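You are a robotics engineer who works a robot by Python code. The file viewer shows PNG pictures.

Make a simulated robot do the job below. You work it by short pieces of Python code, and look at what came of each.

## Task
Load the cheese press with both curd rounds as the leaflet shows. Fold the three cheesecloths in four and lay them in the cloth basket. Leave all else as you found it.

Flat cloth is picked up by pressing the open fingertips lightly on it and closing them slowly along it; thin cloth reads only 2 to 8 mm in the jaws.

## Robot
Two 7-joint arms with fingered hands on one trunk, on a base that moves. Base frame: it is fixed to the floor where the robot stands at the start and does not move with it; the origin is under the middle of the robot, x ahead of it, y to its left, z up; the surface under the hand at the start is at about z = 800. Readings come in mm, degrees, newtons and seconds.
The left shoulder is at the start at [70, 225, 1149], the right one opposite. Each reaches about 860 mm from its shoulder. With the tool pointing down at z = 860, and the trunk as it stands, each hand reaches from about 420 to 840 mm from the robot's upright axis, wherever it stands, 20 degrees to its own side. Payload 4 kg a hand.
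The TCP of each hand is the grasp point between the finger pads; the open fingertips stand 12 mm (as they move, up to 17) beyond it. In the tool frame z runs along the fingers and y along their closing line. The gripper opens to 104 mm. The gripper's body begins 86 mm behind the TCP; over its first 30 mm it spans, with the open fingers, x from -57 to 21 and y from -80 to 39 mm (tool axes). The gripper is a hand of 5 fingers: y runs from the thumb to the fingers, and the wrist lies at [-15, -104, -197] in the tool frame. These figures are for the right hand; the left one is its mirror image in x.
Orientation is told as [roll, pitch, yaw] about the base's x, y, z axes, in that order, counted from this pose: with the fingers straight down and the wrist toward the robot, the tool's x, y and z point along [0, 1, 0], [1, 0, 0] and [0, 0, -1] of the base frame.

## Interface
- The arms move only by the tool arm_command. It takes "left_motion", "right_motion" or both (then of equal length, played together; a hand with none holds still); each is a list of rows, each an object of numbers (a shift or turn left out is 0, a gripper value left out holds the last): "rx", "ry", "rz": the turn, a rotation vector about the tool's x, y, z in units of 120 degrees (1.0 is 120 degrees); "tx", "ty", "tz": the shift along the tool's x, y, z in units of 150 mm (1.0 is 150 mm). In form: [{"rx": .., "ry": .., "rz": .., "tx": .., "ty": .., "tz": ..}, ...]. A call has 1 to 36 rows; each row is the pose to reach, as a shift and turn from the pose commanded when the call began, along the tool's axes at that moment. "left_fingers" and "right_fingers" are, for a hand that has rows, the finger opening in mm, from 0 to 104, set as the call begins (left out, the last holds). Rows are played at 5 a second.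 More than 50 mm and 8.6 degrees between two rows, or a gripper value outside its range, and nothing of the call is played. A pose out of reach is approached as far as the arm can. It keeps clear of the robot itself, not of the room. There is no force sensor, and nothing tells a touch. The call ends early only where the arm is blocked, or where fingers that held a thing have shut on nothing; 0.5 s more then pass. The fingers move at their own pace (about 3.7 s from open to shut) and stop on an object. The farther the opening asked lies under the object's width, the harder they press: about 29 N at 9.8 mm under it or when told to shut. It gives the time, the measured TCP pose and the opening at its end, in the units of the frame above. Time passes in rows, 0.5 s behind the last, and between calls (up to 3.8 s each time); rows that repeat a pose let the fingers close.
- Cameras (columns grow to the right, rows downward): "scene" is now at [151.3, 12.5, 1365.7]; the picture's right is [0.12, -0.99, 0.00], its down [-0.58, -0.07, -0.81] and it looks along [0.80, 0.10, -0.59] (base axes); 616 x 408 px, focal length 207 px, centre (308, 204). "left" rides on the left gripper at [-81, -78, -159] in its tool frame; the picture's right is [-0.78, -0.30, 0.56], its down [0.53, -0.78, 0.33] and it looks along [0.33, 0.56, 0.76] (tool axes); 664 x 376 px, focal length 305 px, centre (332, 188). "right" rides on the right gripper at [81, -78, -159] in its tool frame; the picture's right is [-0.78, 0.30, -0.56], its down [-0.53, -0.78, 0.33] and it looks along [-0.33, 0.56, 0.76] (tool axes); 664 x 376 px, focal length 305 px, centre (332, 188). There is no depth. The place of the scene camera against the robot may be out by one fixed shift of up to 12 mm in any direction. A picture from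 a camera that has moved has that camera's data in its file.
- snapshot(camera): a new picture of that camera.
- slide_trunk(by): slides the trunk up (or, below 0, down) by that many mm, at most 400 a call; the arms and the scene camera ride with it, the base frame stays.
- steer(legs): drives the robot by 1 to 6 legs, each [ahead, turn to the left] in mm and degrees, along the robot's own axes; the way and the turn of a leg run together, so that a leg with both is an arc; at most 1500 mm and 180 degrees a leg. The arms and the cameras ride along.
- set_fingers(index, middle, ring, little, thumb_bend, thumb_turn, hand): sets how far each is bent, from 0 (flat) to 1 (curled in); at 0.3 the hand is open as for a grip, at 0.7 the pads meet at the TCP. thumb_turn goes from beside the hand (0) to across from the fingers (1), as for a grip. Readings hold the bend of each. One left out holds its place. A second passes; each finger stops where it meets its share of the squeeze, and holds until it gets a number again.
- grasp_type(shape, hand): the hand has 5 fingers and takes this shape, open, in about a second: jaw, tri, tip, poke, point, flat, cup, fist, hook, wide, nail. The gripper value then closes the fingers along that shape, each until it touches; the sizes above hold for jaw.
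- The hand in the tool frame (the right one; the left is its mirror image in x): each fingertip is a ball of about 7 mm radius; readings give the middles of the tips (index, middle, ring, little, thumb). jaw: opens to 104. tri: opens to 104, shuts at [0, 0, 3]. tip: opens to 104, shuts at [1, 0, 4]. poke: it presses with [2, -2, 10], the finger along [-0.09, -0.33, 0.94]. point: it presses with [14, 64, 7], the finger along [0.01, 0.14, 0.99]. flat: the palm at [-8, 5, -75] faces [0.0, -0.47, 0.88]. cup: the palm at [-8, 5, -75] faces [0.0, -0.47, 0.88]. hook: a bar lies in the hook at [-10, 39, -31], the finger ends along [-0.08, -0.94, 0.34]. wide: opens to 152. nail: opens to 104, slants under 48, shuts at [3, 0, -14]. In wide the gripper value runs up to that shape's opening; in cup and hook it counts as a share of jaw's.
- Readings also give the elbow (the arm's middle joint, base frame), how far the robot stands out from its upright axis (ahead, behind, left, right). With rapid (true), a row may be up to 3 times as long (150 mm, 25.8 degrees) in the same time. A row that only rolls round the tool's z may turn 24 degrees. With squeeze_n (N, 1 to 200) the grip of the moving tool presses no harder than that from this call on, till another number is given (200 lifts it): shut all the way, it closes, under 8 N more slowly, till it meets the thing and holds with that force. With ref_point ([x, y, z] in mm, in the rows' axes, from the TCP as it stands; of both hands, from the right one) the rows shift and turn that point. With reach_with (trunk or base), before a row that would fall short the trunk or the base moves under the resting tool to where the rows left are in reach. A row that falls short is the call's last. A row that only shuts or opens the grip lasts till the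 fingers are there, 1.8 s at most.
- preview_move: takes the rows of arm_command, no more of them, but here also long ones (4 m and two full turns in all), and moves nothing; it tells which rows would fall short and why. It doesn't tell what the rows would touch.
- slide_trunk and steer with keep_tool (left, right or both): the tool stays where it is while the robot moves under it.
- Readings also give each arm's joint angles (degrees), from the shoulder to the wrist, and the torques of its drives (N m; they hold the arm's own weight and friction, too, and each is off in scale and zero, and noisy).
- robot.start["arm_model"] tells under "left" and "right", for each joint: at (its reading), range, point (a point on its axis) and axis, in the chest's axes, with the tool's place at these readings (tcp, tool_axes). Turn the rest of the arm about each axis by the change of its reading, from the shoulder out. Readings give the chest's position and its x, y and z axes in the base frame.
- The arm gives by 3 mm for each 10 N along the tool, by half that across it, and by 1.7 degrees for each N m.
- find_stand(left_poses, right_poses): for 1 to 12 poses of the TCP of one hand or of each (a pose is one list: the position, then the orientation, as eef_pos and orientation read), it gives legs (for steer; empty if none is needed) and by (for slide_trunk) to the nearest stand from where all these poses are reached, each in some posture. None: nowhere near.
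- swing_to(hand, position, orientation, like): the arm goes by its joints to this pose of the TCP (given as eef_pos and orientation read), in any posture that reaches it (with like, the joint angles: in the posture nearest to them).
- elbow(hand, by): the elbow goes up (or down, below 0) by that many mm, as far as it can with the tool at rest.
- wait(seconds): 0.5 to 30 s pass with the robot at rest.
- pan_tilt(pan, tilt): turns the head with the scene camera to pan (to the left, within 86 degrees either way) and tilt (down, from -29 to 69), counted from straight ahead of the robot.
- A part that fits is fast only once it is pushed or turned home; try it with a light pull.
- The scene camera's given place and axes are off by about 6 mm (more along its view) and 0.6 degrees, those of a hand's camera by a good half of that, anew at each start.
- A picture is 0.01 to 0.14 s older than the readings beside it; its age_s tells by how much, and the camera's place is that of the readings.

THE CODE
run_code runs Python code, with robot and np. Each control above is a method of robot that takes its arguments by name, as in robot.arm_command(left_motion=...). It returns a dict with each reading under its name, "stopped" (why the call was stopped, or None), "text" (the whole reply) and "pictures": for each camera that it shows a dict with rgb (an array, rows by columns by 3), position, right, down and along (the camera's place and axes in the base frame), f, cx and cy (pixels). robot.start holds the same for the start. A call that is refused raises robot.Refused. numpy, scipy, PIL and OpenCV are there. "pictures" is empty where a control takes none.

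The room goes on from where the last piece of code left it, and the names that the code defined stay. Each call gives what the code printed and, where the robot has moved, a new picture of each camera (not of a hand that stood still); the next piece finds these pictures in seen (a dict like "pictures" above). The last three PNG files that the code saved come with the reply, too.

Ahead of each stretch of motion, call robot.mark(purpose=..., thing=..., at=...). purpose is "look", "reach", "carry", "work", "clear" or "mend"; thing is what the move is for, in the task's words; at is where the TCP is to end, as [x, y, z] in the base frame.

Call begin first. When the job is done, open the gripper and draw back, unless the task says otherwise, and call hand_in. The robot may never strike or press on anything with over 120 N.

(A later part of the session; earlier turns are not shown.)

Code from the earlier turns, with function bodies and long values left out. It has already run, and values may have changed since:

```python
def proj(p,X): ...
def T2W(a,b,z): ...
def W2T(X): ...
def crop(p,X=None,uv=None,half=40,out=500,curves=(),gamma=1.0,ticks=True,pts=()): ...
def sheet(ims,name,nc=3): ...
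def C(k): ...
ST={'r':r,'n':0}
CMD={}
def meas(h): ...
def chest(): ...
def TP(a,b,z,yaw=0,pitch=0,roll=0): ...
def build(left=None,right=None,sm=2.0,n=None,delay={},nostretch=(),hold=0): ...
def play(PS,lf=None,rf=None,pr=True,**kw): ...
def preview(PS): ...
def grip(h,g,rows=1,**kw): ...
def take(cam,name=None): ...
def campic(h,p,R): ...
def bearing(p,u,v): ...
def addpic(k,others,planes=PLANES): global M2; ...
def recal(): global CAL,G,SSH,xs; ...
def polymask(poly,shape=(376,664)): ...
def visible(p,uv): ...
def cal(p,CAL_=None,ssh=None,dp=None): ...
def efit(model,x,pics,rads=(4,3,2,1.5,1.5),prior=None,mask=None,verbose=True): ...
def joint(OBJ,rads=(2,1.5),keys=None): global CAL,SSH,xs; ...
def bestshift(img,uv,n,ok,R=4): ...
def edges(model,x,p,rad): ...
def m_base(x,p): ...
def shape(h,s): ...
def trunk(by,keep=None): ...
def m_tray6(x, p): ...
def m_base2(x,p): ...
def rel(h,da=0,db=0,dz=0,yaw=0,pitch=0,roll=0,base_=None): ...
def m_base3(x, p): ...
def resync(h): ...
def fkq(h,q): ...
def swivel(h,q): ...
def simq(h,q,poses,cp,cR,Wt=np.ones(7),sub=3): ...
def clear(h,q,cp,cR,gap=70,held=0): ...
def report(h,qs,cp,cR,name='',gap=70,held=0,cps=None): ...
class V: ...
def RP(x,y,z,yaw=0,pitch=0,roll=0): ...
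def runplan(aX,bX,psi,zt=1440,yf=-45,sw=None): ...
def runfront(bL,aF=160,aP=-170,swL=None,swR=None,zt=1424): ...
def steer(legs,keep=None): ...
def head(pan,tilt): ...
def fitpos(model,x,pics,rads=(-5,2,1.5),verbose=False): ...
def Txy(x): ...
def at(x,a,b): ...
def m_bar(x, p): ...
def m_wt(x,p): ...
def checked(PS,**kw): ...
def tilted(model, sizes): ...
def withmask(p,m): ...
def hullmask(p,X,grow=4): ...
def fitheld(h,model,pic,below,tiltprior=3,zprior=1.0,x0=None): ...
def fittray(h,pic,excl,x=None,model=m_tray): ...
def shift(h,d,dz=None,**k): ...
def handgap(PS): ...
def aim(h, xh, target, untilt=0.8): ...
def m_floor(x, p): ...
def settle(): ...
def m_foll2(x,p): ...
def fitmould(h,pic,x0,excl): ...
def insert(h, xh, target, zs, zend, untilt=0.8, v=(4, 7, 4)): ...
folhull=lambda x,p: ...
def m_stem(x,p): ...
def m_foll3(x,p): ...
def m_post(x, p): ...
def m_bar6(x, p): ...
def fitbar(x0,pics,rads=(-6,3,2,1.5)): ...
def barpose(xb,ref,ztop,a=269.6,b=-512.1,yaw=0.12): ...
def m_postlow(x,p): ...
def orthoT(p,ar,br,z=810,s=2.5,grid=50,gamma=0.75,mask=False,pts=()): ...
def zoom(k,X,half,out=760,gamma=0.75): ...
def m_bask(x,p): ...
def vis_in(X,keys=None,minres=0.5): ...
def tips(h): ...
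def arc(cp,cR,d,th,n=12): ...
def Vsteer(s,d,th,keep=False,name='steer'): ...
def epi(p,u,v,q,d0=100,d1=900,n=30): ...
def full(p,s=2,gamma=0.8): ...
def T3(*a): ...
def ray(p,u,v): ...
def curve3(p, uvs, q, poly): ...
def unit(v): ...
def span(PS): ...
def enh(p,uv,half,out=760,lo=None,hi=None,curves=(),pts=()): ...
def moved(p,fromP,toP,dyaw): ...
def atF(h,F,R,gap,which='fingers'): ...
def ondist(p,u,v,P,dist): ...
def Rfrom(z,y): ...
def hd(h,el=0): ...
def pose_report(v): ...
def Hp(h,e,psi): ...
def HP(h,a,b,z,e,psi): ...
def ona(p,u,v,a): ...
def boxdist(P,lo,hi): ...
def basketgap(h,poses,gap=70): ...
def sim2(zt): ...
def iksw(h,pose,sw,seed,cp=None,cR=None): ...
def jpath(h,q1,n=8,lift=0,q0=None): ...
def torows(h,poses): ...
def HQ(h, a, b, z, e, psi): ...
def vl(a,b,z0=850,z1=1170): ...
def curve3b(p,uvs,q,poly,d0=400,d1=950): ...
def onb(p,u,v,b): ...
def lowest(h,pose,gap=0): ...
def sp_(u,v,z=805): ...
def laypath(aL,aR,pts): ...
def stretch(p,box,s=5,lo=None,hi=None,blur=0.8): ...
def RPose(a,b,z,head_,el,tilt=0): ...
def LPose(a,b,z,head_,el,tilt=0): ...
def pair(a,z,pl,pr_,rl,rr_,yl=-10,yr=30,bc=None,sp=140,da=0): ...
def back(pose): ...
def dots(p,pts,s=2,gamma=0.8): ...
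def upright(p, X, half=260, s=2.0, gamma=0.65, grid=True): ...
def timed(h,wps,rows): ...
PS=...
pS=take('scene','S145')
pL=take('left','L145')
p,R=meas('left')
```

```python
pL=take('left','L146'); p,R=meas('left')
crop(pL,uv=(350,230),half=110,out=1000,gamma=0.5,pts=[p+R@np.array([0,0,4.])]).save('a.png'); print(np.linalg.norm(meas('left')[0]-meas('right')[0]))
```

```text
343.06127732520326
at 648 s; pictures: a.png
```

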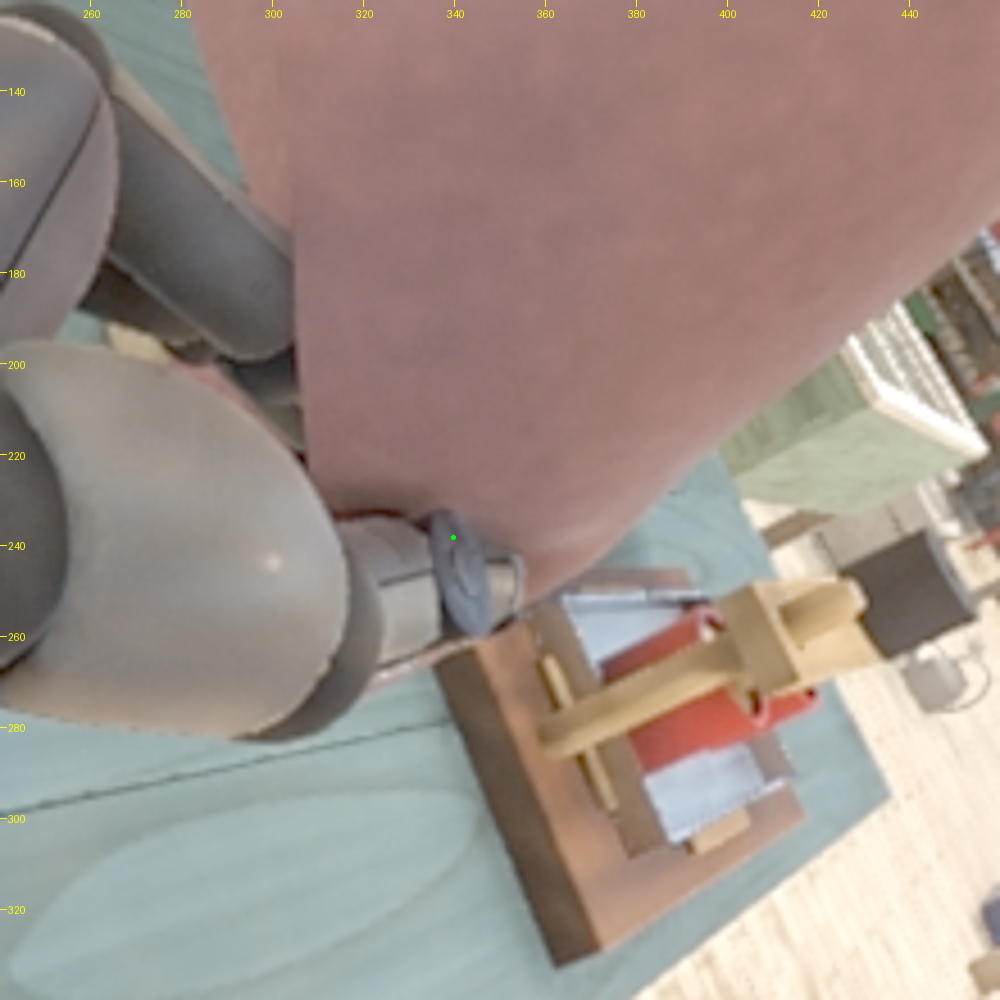

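```python
rows=[7,7,7]
wl=[TP(290,270,1150,-15,-10,-50),TP(360,270,1265,-25,-18,-10),TP(400,180,1335,-50,-22,22)]
wr=[TP(345,10,1320,85,-18,-5),TP(290,-25,1205,45,-12,25),RPose(235,20,1110,102,-25,10)]
PS=build(left=timed('left',wl,rows),right=timed('right',wr,rows))
print(len(PS['left']),handgap(PS),np.round([np.linalg.norm(a[0]-b[0]) for a,b in zip(PS['left'],PS['right'])]))
cp,cR=chest(); Q={}
for h,v in PS.items():
    qs=simq(h,ST['r'][h+'_joint angles'],v,cp,cR,sub=2); report(h,qs,cp,cR,h); print(np.round(np.array(qs)[::4]).astype(int)); Q[h]=qs[-1]
    _,_,S1,E1,W1,_,_=fkq(h,qs[-1]); print('elbow',np.round(W2T(cp+cR@E1)),'wrist',np.round(W2T(cp+cR@W1)))
print(robot.preview_move(**{h+'_motion':torows(h,v) for h,v in PS.items()})['text'])
v=V('left'); v.q=Q['left']; v.go([TP(350,180,1320,-105,-22,22),TP(305,160,1300,-158,-18,20)],'then')
```

```text
23 206.3553138534586 [337. 323. 308. 297. 293. 295. 302. 307. 301. 290. 284. 283. 287. 296.
 302. 300. 294. 293. 294. 300. 309. 318. 322.]
left         arm leaf 536 post 653 | hand leaf 332 post 464 wall 506 | marg 13 J4 | L 307-427 | sw 54..91 end 74 [ 84  42 -64 124  51 -70  28]
[[  5  39 -41 104 136 -25 -16]
 [ 21  63 -52 119 125 -14  -2]
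 [ 46  78 -63 127  91 -20  30]
 [ 61  70 -57 130  69 -45  45]
 [ 73  57 -58 129  60 -63  40]
 [ 82  45 -62 125  53 -69  31]]
elbow [ 188.  552. 1356.] wrist [ 246.  270. 1471.]
right        arm leaf 341 post 233 | hand leaf 250 post 233 wall 502 | marg 13 J4 | L 303-503 | sw 58..95 end 95 [ 38  75 -73 131  69  -9  69]
[[ 84  26 -52  84 126 -87 -67]
 [ 79  41 -52  98 121 -75 -49]
 [ 75  55 -55 110 114 -64 -28]
 [ 66  67 -59 120 110 -52  -8]
 [ 56  74 -66 126 105 -35  13]
 [ 45  76 -76 130  87 -13  48]]
elbow [   2. -419. 1294.] wrist [ 169. -175. 1196.]
every row is in reach
left fingertips at the last pose, as now bent (base frame): [[347.0, 257.0, 1329.0], [358.0, 267.0, 1334.0], [325.0, 281.0, 1398.0], [328.0, 291.0, 1407.0], [348.0, 269.0, 1329.0]]
right fingertips at the last pose, as now bent (base frame): [[225.0, 80.0, 1117.0], [222.0, 70.0, 1102.0], [245.0, 5.0, 1116.0], [247.0, -6.0, 1108.0], [218.0, 74.0, 1112.0]]
then (16)    arm leaf 539 post 732 | hand leaf 424 post 560 wall 478 | marg 11 J6 | L 338-511 | sw 60..73 end 60 [  78   25  -56   81  134 -104  -90]
at 648 s; pictures: scene
```

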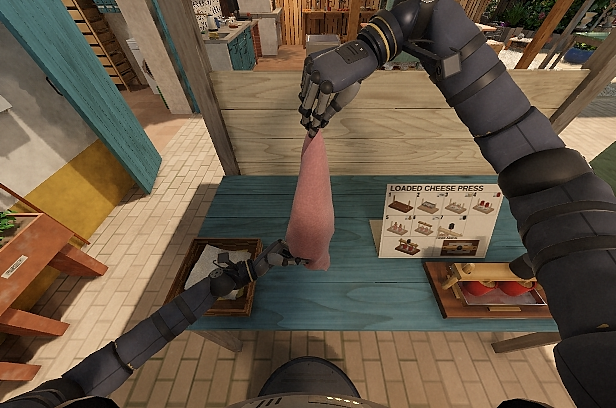

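```python
robot.mark(purpose='carry',thing='pink cheesecloth',at=list(map(float,T2W(400,180,1335))))
checked(PS); print(ST['r']['left_fingertips'],ST['r']['right_fingertips'])
```

```text
left(23)     arm leaf 536 post 653 | hand leaf 332 post 464 wall 506 | marg 13 J4 | L 307-427 | sw 54..91 end 74 [ 84  42 -64 124  51 -70  28]
right(23)    arm leaf 341 post 233 | hand leaf 250 post 233 wall 502 | marg 13 J4 | L 303-503 | sw 58..95 end 95 [ 38  75 -73 131  69  -9  69]
t 653.4 chest [-161.4, 86.3, 1372.9] hd 12.91
left T [ 400.3  179.5 1334.7] oriT [ 22.1 -22.1 -50. ] err [ 0.3 -0.5 -0.3] gap 0.0 q [ 85  42 -64 124  51 -70  29] elbT [ 188  553 1358]
right T [ 234.8   20.3 1110.5] oriT [64.6  9.1  7.8] err [-0.2  0.3  0.5] gap 0.0 q [ 38  75 -73 131  69 -10  69] elbT [   2 -419 1295]
[[-9.2, 0.1, 2.8], [5.0, 3.0, 4.5], [25.0, -5.3, -65.4], [36.8, -5.6, -71.4], [0.5, -7.5, 4.5]] [[9.9, 1.5, 4.1], [-7.9, -3.5, 1.6], [-25.2, -4.9, -65.1], [-36.6, -5.7, -70.9], [3.2, -6.1, 4.5]]
at 653 s; pictures: scene, right, left
```

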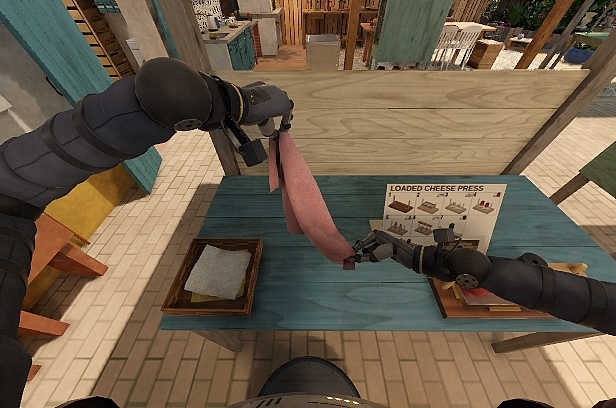

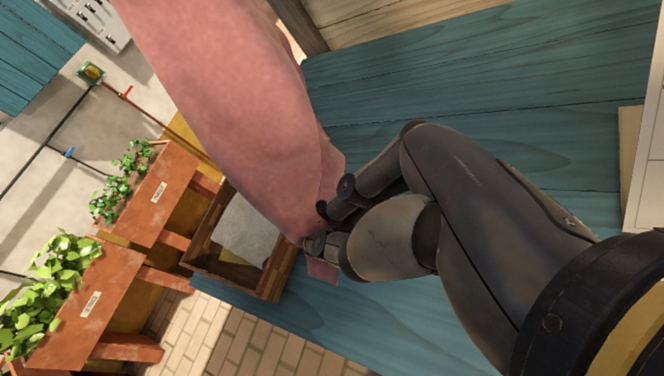

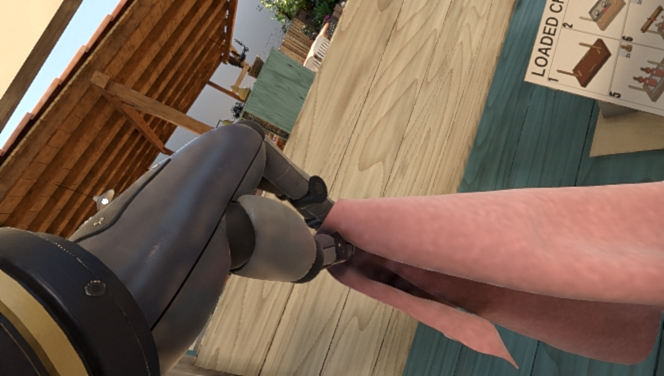

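```python
pS=take('scene','S147'); pR=take('right','R147'); pL=take('left','L147')
crop(pS,uv=(310,205),half=95,out=1100,gamma=0.7).save('a.png'); full(pR,2,0.65).save('b.png'); full(pL,2,0.65).save('c.png')
```

```text
at 655 s; pictures: a.png, b.png, c.png
```

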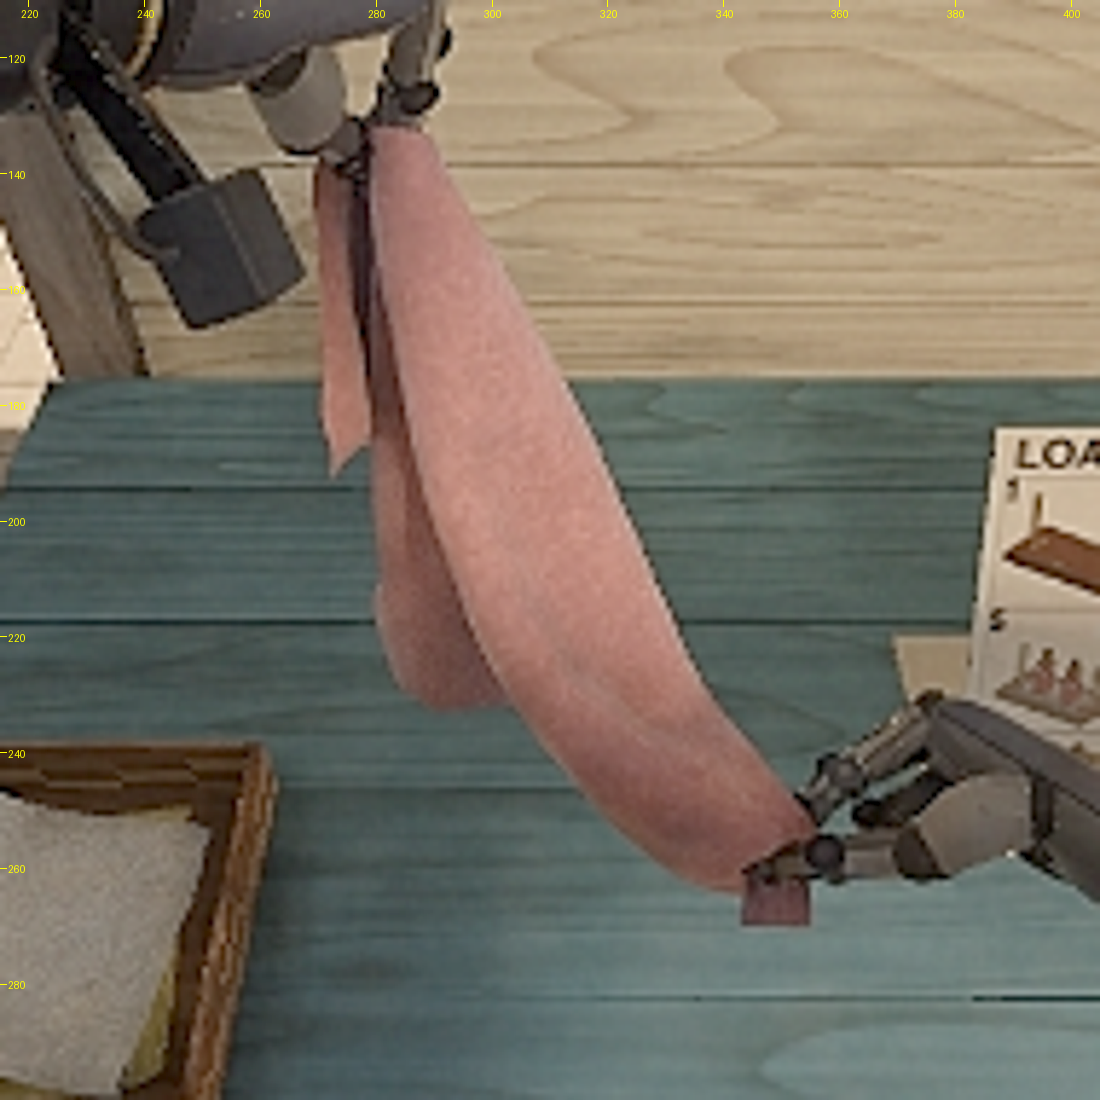

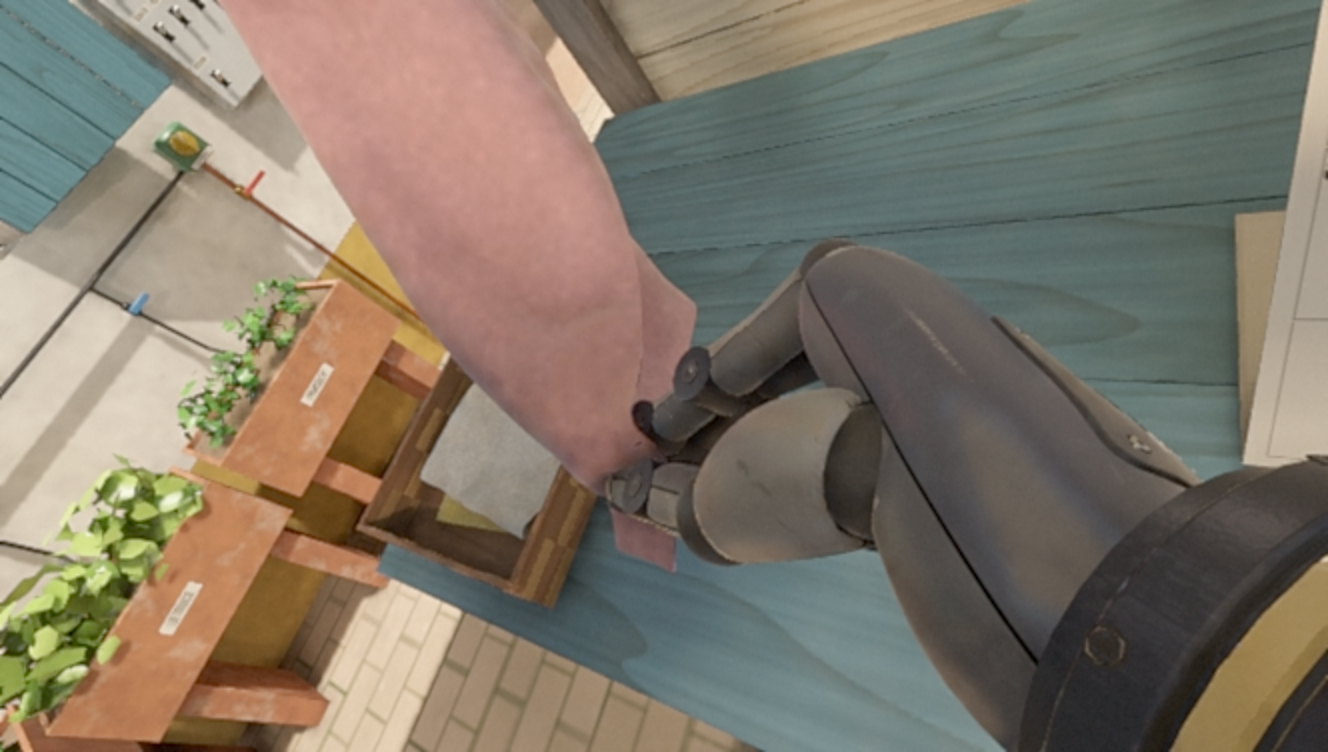

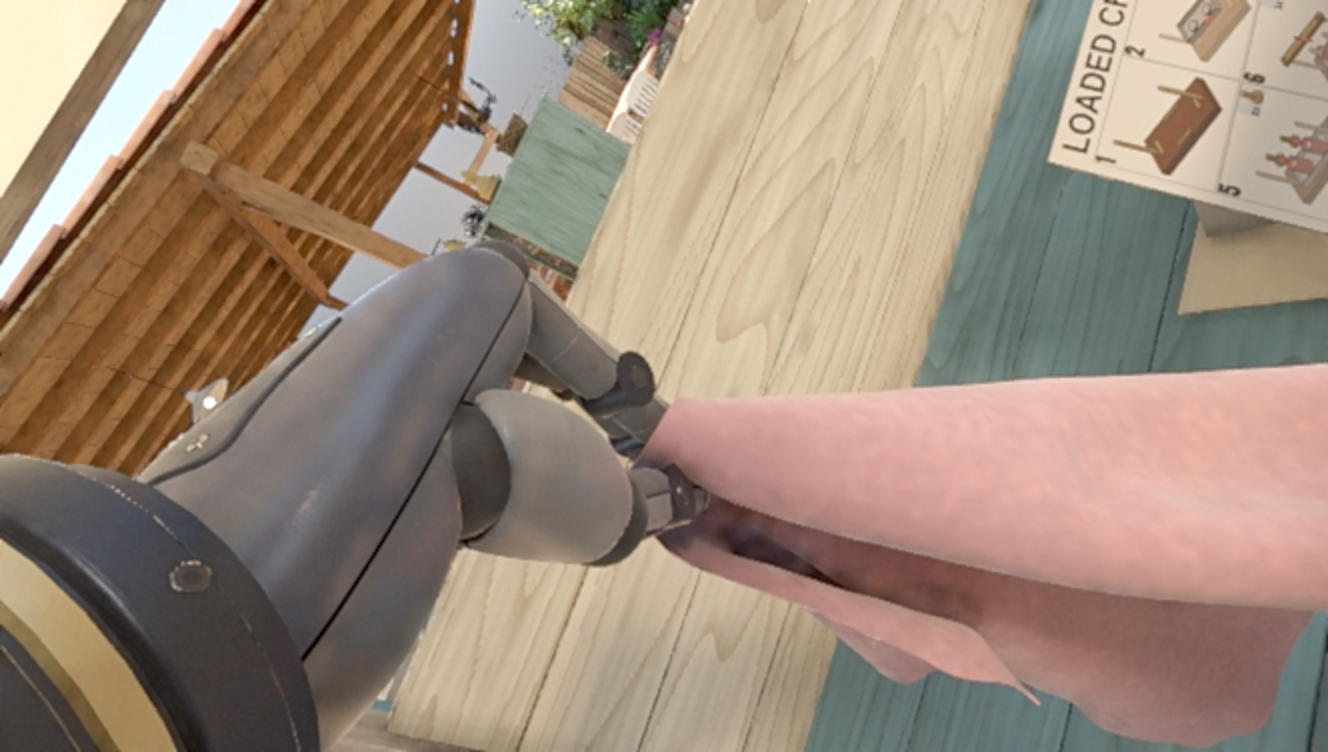

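```python
S_,L_=C('S147'),C('L147')
print('K',T3((S_,272.3,192.5),(L_,520.5,353.5))); print('hem',T3((S_,278.5,184),(L_,490,316)))
for a,b,z,yaw,pit,rol in [(480,180,1320,15,-25,-10),(480,180,1320,25,-25,-15),(500,200,1300,30,-25,-20),(500,200,1300,35,-35,-20),(520,220,1290,40,-30,-25)]:
    v=V('left').go([TP(a,b,z,yaw,pit,rol)],'L y%d p%d r%d'%(yaw,pit,rol))
pose_report(v)
for hdg,el,tilt in ((40,-15,15),(55,-15,10),(70,-15,10),(55,-25,10)):
    v=V('right').go([RPose(400,60,1170,hdg,el,tilt),RPose(470,180,1180,hdg,el,tilt)],'h%d el%d t%d'%(hdg,el,tilt)); pose_report(v)
```

```text
K (array([ 355.71,  207.19, 1209.76]), np.float64(2.1))
hem (array([ 371.41,  192.5 , 1223.42]), np.float64(1.5))
L y15 p-25 r-10 (10) arm leaf 525 post 648 | hand leaf 408 post 595 wall 429 | marg 16 J6 | L 339-408 | sw 69..74 end 69 [ 80  24 -64 108  24 -99  78]
L y25 p-25 r-15 (11) arm leaf 514 post 633 | hand leaf 402 post 591 wall 431 | marg 10 J6 | L 338-411 | sw 67..74 end 67 [  79   21  -64  107   19 -104   85]
L y30 p-25 r-20 (12) arm leaf 501 post 632 | hand leaf 400 post 595 wall 412 | marg 14 J6 | L 338-415 | sw 65..74 end 65 [  74   23  -62  107   14 -100   88]
L y35 p-35 r-20 (12) arm leaf 470 post 591 | hand leaf 396 post 566 wall 416 | marg 10 J6 | L 335-412 | sw 65..74 end 65 [  71   20  -66  107   -1 -104   88]
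L y40 p-30 r-25 (13) arm leaf 473 post 610 | hand leaf 403 post 587 wall 396 | marg 14 J6 | L 337-424 | sw 63..74 end 63 [  70   22  -63  104    2 -100   92]
      elbow [ 227.  453. 1272.] wrist [ 322.  181. 1387.]
h40 el-15 t15 (14) arm leaf 350 post 236 | hand leaf 226 post 237 wall 450 | marg 8 J4 | L 277-428 | sw 12..93 end 12 [ 25  -6 -42 103 -32 -72 133]
      elbow [  82.  -59. 1082.] wrist [ 259.  140. 1243.]
h55 el-15 t10 (12) arm leaf 341 post 221 | hand leaf 212 post 236 wall 442 | marg 11 J4 | L 294-415 | sw 22..93 end 22 [ 27   5 -41 106 -13 -60 122]
      elbow [  95. -120. 1086.] wrist [ 275.   85. 1234.]
h70 el-15 t10 (10) arm leaf 302 post 183 | hand leaf 205 post 236 wall 438 | marg 13 J4 | L 303-423 | sw 35..92 end 35 [ 34  16 -44 105  10 -48 115]
      elbow [ 123. -182. 1114.] wrist [ 306.   38. 1234.]
h55 el-25 t10 (12) arm leaf 321 post 185 | hand leaf 215 post 238 wall 443 | marg 9 J4 | L 286-416 | sw 34..92 end 34 [ 38   9 -49 106  -6 -73 124]
      elbow [ 143. -141. 1121.] wrist [ 282.   95. 1266.]
at 655 s; pictures: none, as the robot has not moved
```

```python
for a,b,z in [(480,220,1240),(520,240,1240),(520,200,1300)]:
  for yaw,pit,rol in [(20,-22,10),(25,-22,0),(30,-22,0),(30,-15,5)]:
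    v=V('left').go([TP(a,b,z,yaw,pit,rol)],'%d %d %d y%d p%d r%d'%(a,b,z,yaw,pit,rol))
for hdg,el,tilt in ((55,-10,10),(70,-10,10)):
    v=V('right').go([RPose(270,-40,1125,95,-25,10),RPose(420,60,1125,hdg+10,el,tilt),RPose(475,190,1125,hdg,el,tilt)],'h%d el%d t%d'%(hdg,el,tilt)); pose_report(v)
```

```text
480 220 1240 y20 p-22 r10 (11) arm leaf 445 post 578 | hand leaf 361 post 526 wall 429 | marg 3 J6 | L 338-443 | sw 73..75 end 73 [  78   19  -74  100   18 -111   76]
480 220 1240 y25 p-22 r0 (11) arm leaf 460 post 592 | hand leaf 382 post 546 wall 430 | marg 5 J6 | L 337-429 | sw 70..74 end 70 [  75   21  -70  103   17 -109   82]
480 220 1240 y30 p-22 r0 (12) arm leaf 449 post 582 | hand leaf 374 post 542 wall 431 | marg 1 J6 | L 336-440 | sw 70..74 end 70 [  76   19  -71  100   16 -113   84]
480 220 1240 y30 p-15 r5 (12) arm leaf 448 post 593 | hand leaf 370 post 548 wall 430 | marg 0 J6 | L 338-466 | sw 71..75 end 71 [  79   17  -71   94   25 -115   82]
520 240 1240 y20 p-22 r10 (11) arm leaf 441 post 599 | hand leaf 360 post 549 wall 389 | marg 10 J6 | L 339-471 | sw 73..75 end 73 [  79   20  -73   92   18 -104   72]
520 240 1240 y25 p-22 r0 (11) arm leaf 456 post 612 | hand leaf 381 post 566 wall 390 | marg 13 J6 | L 338-458 | sw 70..74 end 70 [  76   22  -69   96   17 -102   78]
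520 240 1240 y30 p-22 r0 (12) arm leaf 445 post 602 | hand leaf 374 post 561 wall 391 | marg 9 J6 | L 338-468 | sw 69..74 end 69 [  76   20  -70   93   16 -106   81]
520 240 1240 y30 p-15 r5 (12) arm leaf 446 post 614 | hand leaf 373 post 566 wall 390 | marg 7 J6 | L 339-494 | sw 71..75 end 71 [  80   17  -71   86   24 -108   78]
520 200 1300 y20 p-22 r10 (11) arm leaf 459 post 607 | hand leaf 383 post 558 wall 389 | marg 7 J6 | L 339-493 | sw 74..76 end 75 [  86   13  -73   87   23 -108   71]
520 200 1300 y25 p-22 r0 (11) arm leaf 473 post 619 | hand leaf 401 post 573 wall 390 | marg 8 J6 | L 339-479 | sw 71..74 end 71 [  84   15  -69   91   22 -106   77]
520 200 1300 y30 p-22 r0 (12) arm leaf 463 post 610 | hand leaf 397 post 569 wall 391 | marg 5 J6 | L 339-490 | sw 71..74 end 71 [  84   13  -70   87   20 -110   79]
520 200 1300 y30 p-15 r5 (12) arm leaf 467 post 624 | hand leaf 398 post 573 wall 390 | marg 3 J6 | L 340-517 | sw 73..75 end 73 [  88   10  -70   79   28 -111   76]
h55 el-10 t10 (12) arm leaf 283 post 209 | hand leaf 176 post 215 wall 437 | marg 13 J4 | L 304-449 | sw 5..99 end 5 [ 15  -4 -32  98 -21 -40 116]
      elbow [  34.  -72. 1060.] wrist [ 278.   92. 1163.]
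h70 el-10 t10 (11) arm leaf 241 post 185 | hand leaf 171 post 209 wall 433 | marg 13 J4 | L 305-457 | sw 22..99 end 22 [ 23   9 -37  96   8 -34 105]
      elbow [  76. -142. 1078.] wrist [ 310.   44. 1163.]
at 655 s; pictures: none, as the robot has not moved
```

```python
wr=[RPose(245,-25,1125,100,-25,10)+(18,6),RPose(340,-30,1140,88,-18,10)+(30,6),RPose(425,55,1145,80,-12,10)+(30,6)]
wl=[TP(520,235,1275,25,-22,5)+(30,6.5)]
PS=build(left=wl,right=wr,delay={'left':6,'right':4})
print(len(PS['left']),handgap(PS))
robot.mark(purpose='reach',thing='free corner of the pink cheesecloth',at=list(map(float,T2W(483,205,1165))))
checked(PS,rf=44); print(ST['r']['left_fingertips'])
```

```text
19 161.59014928338186
left(19)     arm leaf 464 post 619 | hand leaf 390 post 571 wall 390 | marg 8 J6 | L 338-474 | sw 72..75 end 72 [  82   19  -71   92   20 -107   75]
right(19)    arm leaf 245 post 204 | hand leaf 162 post 203 wall 481 | marg 13 J4 | L 303-400 | sw 95..108 end 108 [  85   51 -119  110  136   25   38]
t 660.1 chest [-161.3, 86.2, 1372.7] hd 12.90
left T [ 520.5  234.7 1274.5] oriT [  5.  -21.9  25. ] err [ 0.5 -0.3 -0.5] gap 0.0 q [  82   19  -71   92   20 -107   75] elbT [ 247  434 1334]
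right T [ 425.7   55.2 1145.1] oriT [ 77.8   9.7 -12.2] err [0.7 0.2 0.1] gap 44.3 q [  82   52 -115  110  138   23   34] elbT [ 149 -352 1335]
[[-9.6, 0.9, 4.4], [7.3, 2.6, 4.6], [25.0, -5.3, -65.4], [36.8, -5.6, -71.4], [-0.8, -6.1, 4.6]]
at 660 s; pictures: scene, right, left
```

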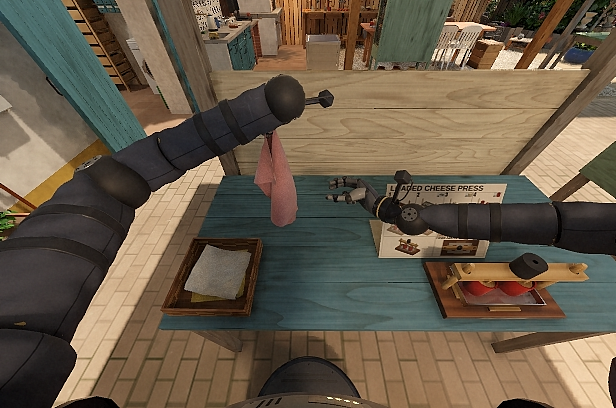

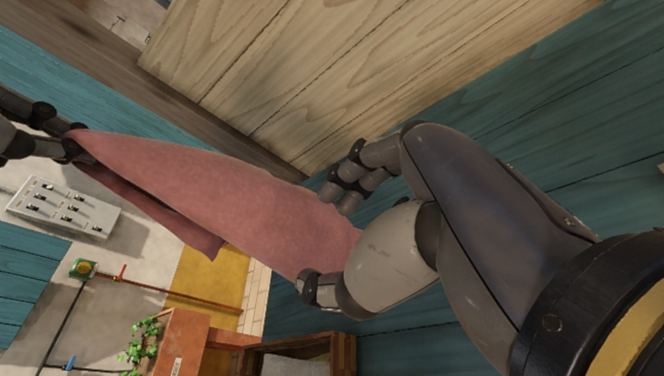

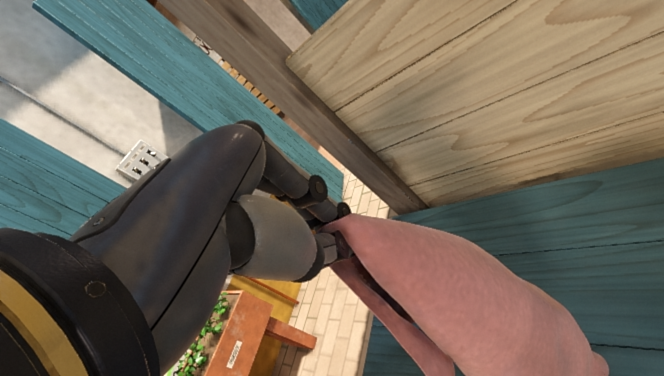

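```python
pS=take('scene','S148'); pR=take('right','R148'); pL=take('left','L148')
crop(pS,uv=(275,175),half=70,out=1000,gamma=0.7).save('a.png'); upright(pR,T2W(520,235,1090),220,2.4).save('b.png'); full(pL,2,0.65).save('c.png')
```

```text
at 662 s; pictures: a.png, b.png, c.png
```

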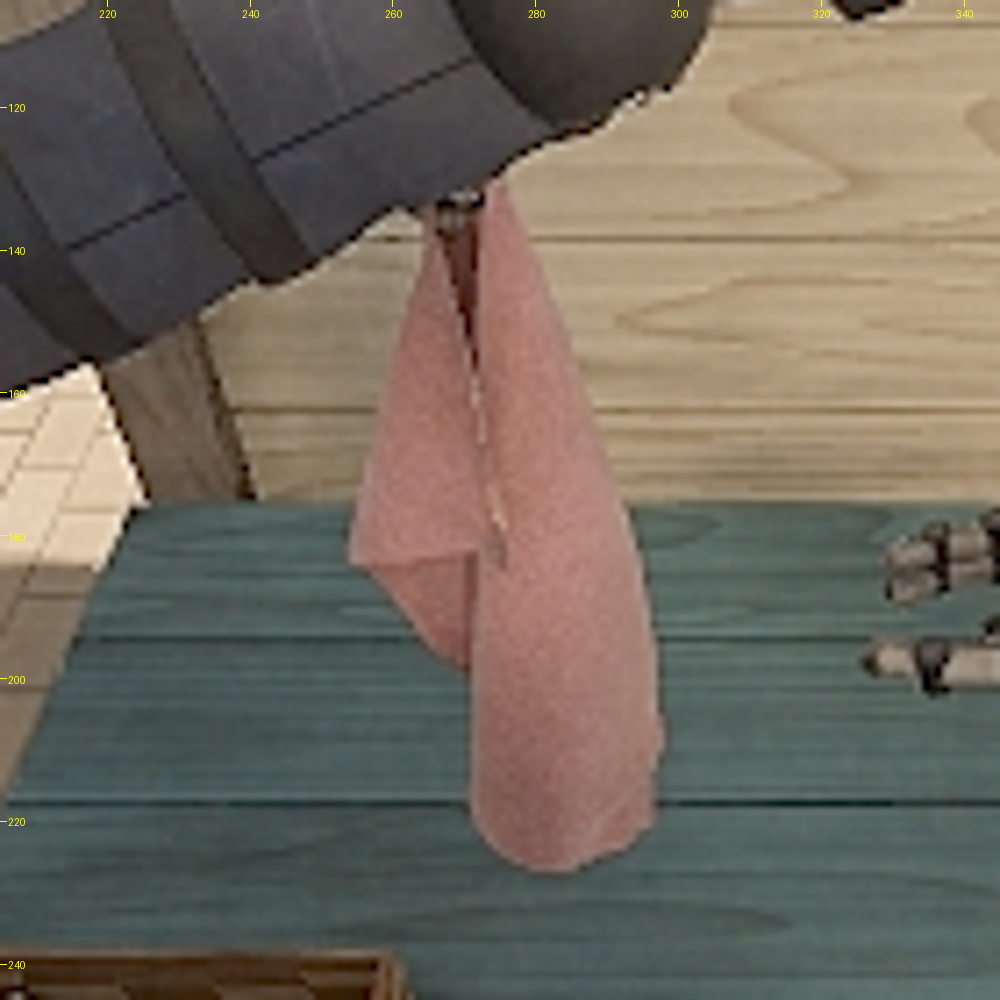

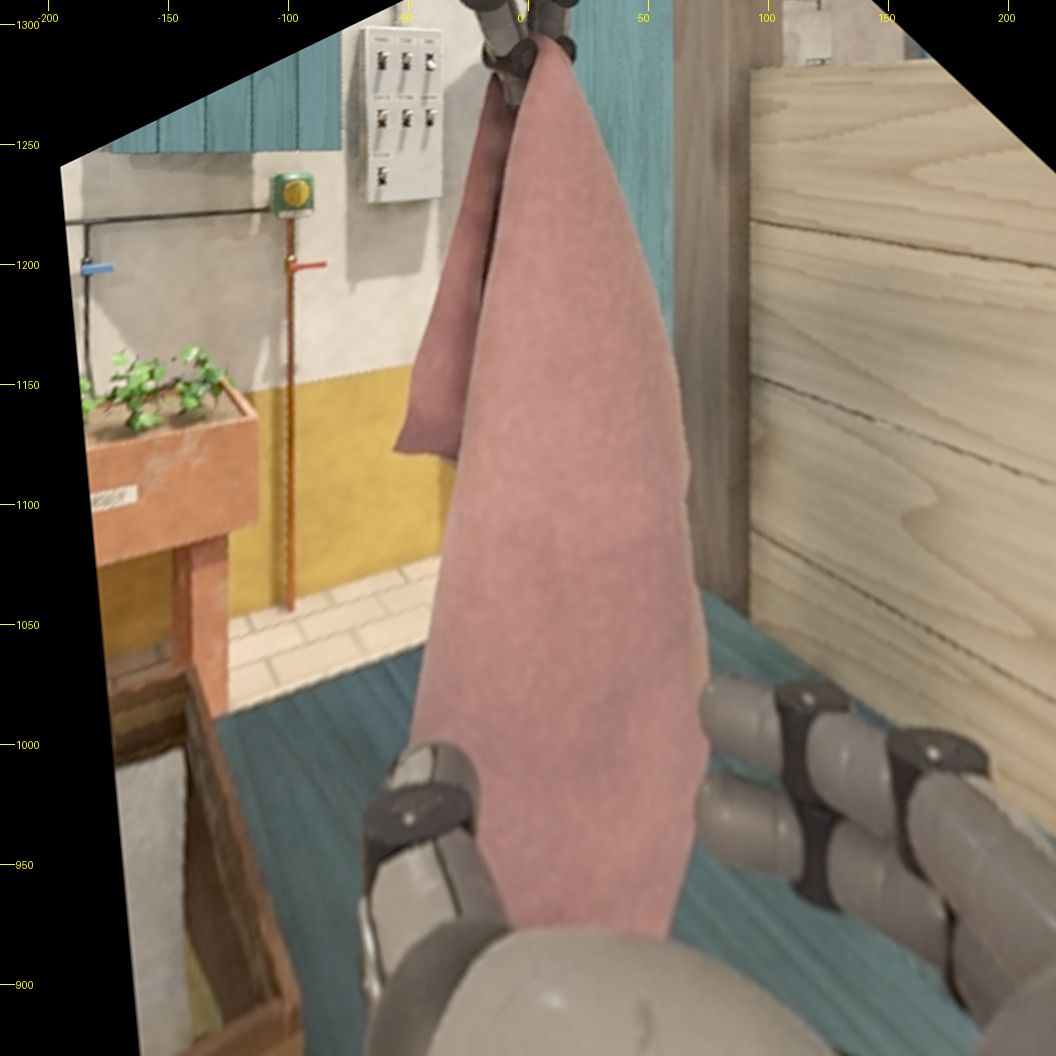

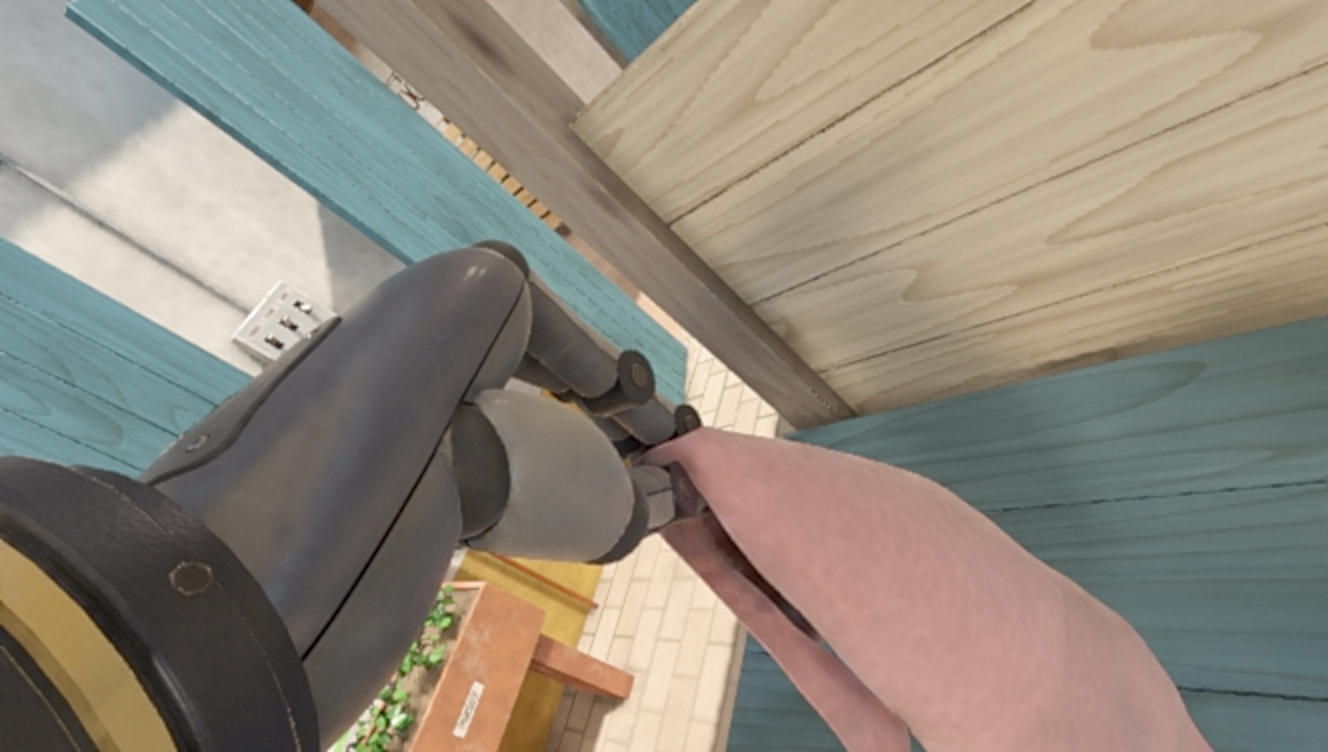

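```python
S_,R_,L_=C('S148'),C('R148'),C('L148')
sheet([crop(S_,uv=(270,178),half=24,out=900,gamma=0.7),crop(R_,uv=(195,240),half=50,out=900,gamma=0.6)],'a.png',2)
crop(L_,uv=(410,320),half=70,out=900,gamma=0.7).save('b.png')
print(W2T(np.array(R_['position'])))
print('K',T3((S_,275.5,184.7),(R_,213,261.5)))
print('edge'); curve3b(R_,[(200,251),(180,240),(150,219),(110,190)],S_,[(275.5,184.7),(275.5,178),(273,168),(271,155),(266,137)],300,450)
for u,v in [(225,242),(200,226),(250,258)]:
    o,d=ray(R_,u,v); print((u,v),[(np.round(W2T(o+k*d)).astype(int).tolist(),np.round(proj(S_,o+k*d)).tolist()) for k in (320,340,360,380,400)])
```

```text
[ 335.95  -67.23 1268.31]
K (array([ 455.51,  219.97, 1141.18]), np.float64(0.7))
edge
(200, 251) [ 460.1  218.6 1156.8] 0.02
(180, 240) [ 464.2  219.6 1177.8] 0.03
(150, 219) [ 475.1  223.5 1208.1] 0.12
(110, 190) [ 489.8  228.7 1246. ] 0.12
(225, 242) [([468, 197, 1144], [283.0, 182.0]), ([476, 213, 1137], [279.0, 182.0]), ([484, 230, 1129], [274.0, 182.0]), ([492, 246, 1121], [269.0, 182.0]), ([500, 263, 1113], [265.0, 182.0])]
(200, 226) [([477, 203, 1170], [281.0, 173.0]), ([485, 220, 1164], [276.0, 173.0]), ([494, 237, 1158], [271.0, 172.0]), ([503, 254, 1152], [266.0, 172.0]), ([512, 270, 1145], [261.0, 172.0])]
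(250, 258) [([457, 188, 1119], [287.0, 190.0]), ([465, 204, 1109], [282.0, 190.0]), ([472, 220, 1100], [278.0, 191.0]), ([480, 236, 1091], [273.0, 191.0]), ([488, 252, 1081], [269.0, 192.0])]
at 662 s; pictures: a.png, b.png
```

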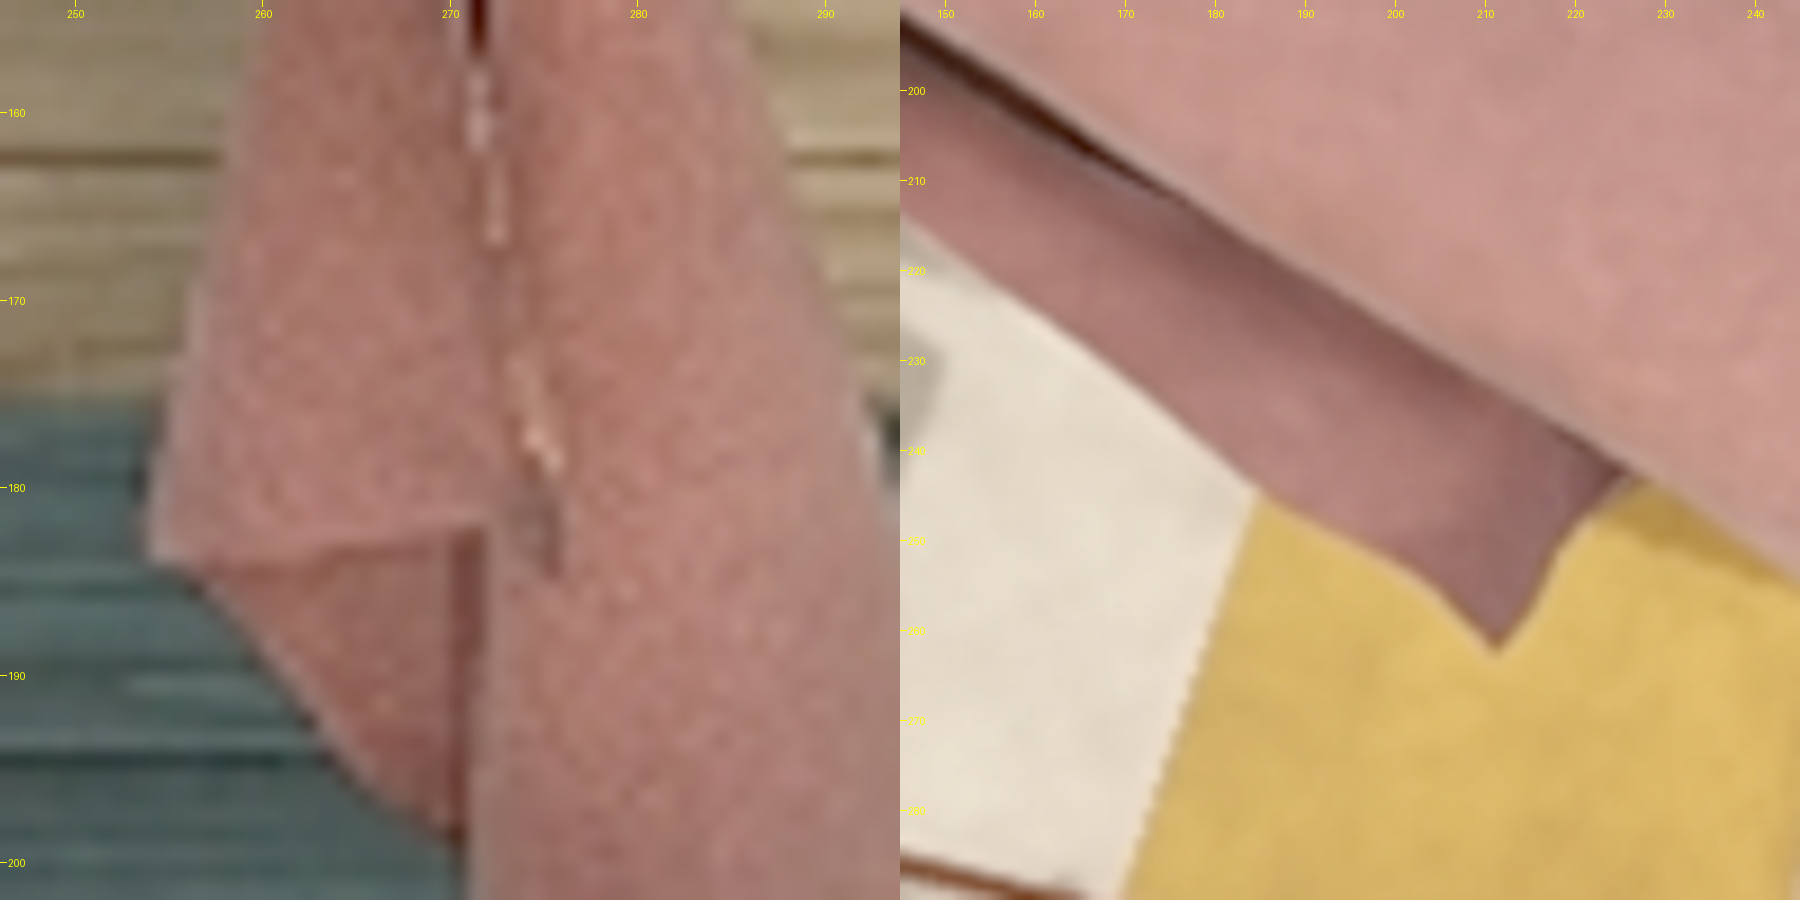

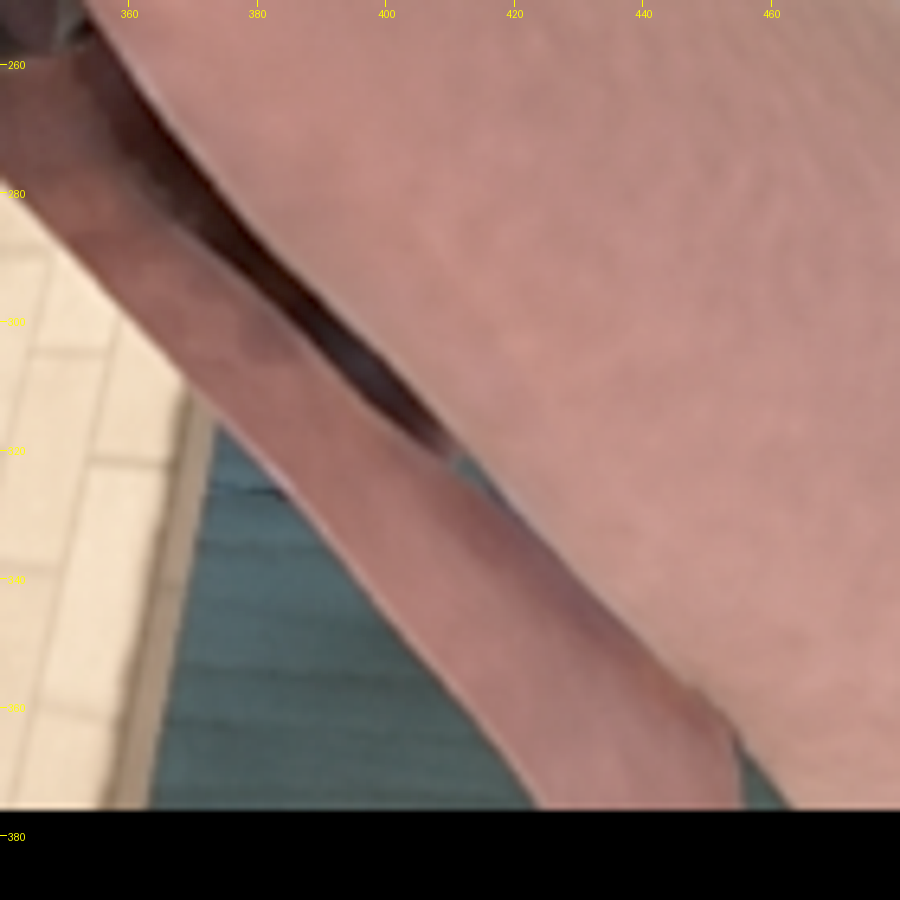

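```python
for hdg,el,tilt in ((45,-10,5),(50,-8,5),(55,-8,0)):
    z_=hd(hdg,el); tc=np.array([470.5,226,1152])-4*z_
    wr=[RPose(*(tc-70*hd(hdg,0)),hdg+8,el,tilt)+(26,6),RPose(*tc,hdg,el,tilt)+(14,4)]
    PS=build(right=wr); cp,cR=chest()
    qs=simq('right',ST['r']['right_joint angles'],PS['right'],cp,cR,sub=2); report('right',qs,cp,cR,'h%d'%hdg)
    print(len(PS['right']),handgap({'left':[CMD['left']]*len(PS['right']),'right':PS['right']}),np.round(tc),robot.preview_move(right_motion=torows('right',PS['right']))['text'][:60])
    _,_,S1,E1,W1,_,_=fkq('right',qs[-1]); print('elbow',np.round(W2T(cp+cR@E1)),'wrist',np.round(W2T(cp+cR@W1)),'cam',np.round(W2T(np.array(campic('right',*PS['right'][-1])['position']))))
print('left cam',np.round(W2T(np.array(L_['position']))))
```

```text
h45          arm leaf 251 post 243 | hand leaf 177 post 259 wall 449 | marg -7 J5 | L 375-459 | sw 93..107 end 93 [  76    8 -109   96  172   82   15]
12 79.81567918539761 [ 468.  223. 1153.] every row is in reach
right fingertips at the last pose, as 
elbow [ 250. -133. 1285.] wrist [ 255.  160. 1181.] cam [ 318.  173. 1266.]
h50          arm leaf 249 post 242 | hand leaf 176 post 259 wall 446 | marg -3 J5 | L 382-455 | sw 94..106 end 94 [  75   11 -109   97  167   76   17]
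12 84.4626943721616 [ 468.  223. 1153.] every row is in reach
right fingertips at the last pose, as 
elbow [ 247. -150. 1283.] wrist [ 261.  140. 1174.] cam [ 320.  157. 1261.]
h55          arm leaf 248 post 241 | hand leaf 176 post 258 wall 444 | marg 2 J5 | L 390-455 | sw 95..106 end 95 [  75   14 -110   97  161   70   15]
12 86.05110030707687 [ 468.  223. 1153.] every row is in reach
right fingertips at the last pose, as 
elbow [ 245. -165. 1283.] wrist [ 269.  121. 1165.] cam [ 320.  148. 1255.]
left cam [ 438.   96. 1386.]
at 663 s; pictures: scene
```

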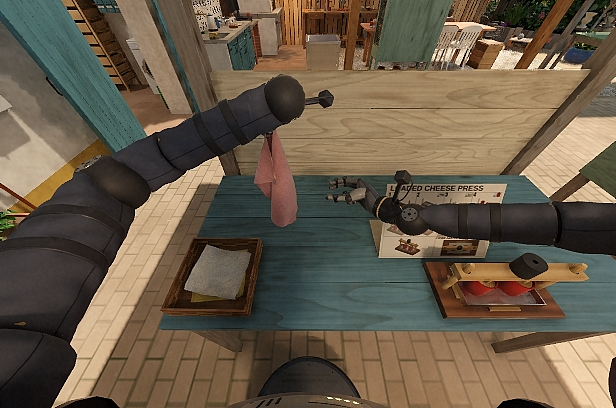

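```python
hdg,el,tilt=48,-8,10
z_=hd(hdg,el); tc=np.array([470.5,226,1152])-4*z_
PS=build(right=[RPose(*(tc-60*hd(hdg-8,0)),hdg+6,el,tilt)+(26,6),RPose(*tc,hdg,el,tilt)+(13,4)])
robot.mark(purpose='reach',thing='free corner of the pink cheesecloth',at=list(map(float,T2W(*tc))))
checked(PS,rf=28)
```

```text
right(12)    arm leaf 250 post 243 | hand leaf 177 post 259 wall 447 | marg -8 J5 | L 379-455 | sw 94..107 end 94 [  76   10 -108   97  172   78   20]
t 665.4 chest [-161.4, 86.3, 1372.5] hd 12.91
right T [ 468.2  222.9 1152.4] oriT [ 81.7   9.9 -43.4] err [ 0.4 -0.2 -0.2] gap 28.9 q [ 62  13 -92  97 163  74   4] elbT [ 218 -158 1217]
at 665 s; pictures: scene, right
```

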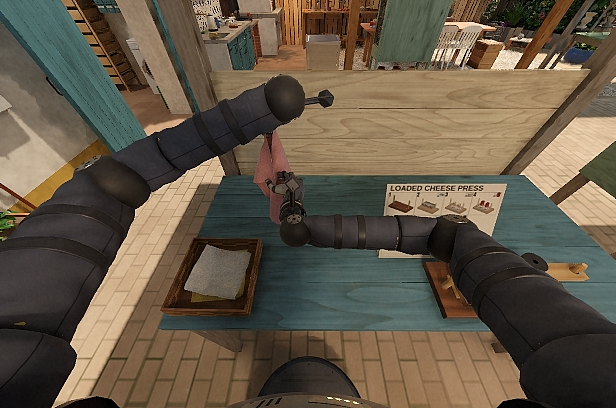

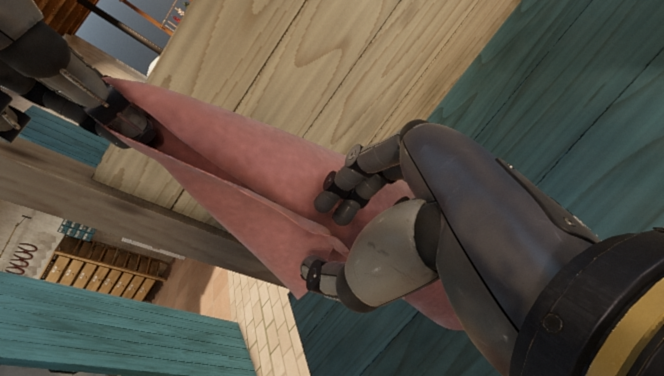

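```python
pS=take('scene','S149'); pR=take('right','R149'); p,R=meas('right')
crop(pR,uv=(300,230),half=100,out=1100,gamma=0.55,pts=[p+R@np.array([0,0,4.]),T2W(455.5,220,1141)]).save('a.png'); crop(pS,uv=(275,180),half=32,out=900,gamma=0.6).save('b.png')
```

```text
at 667 s; pictures: a.png, b.png
```

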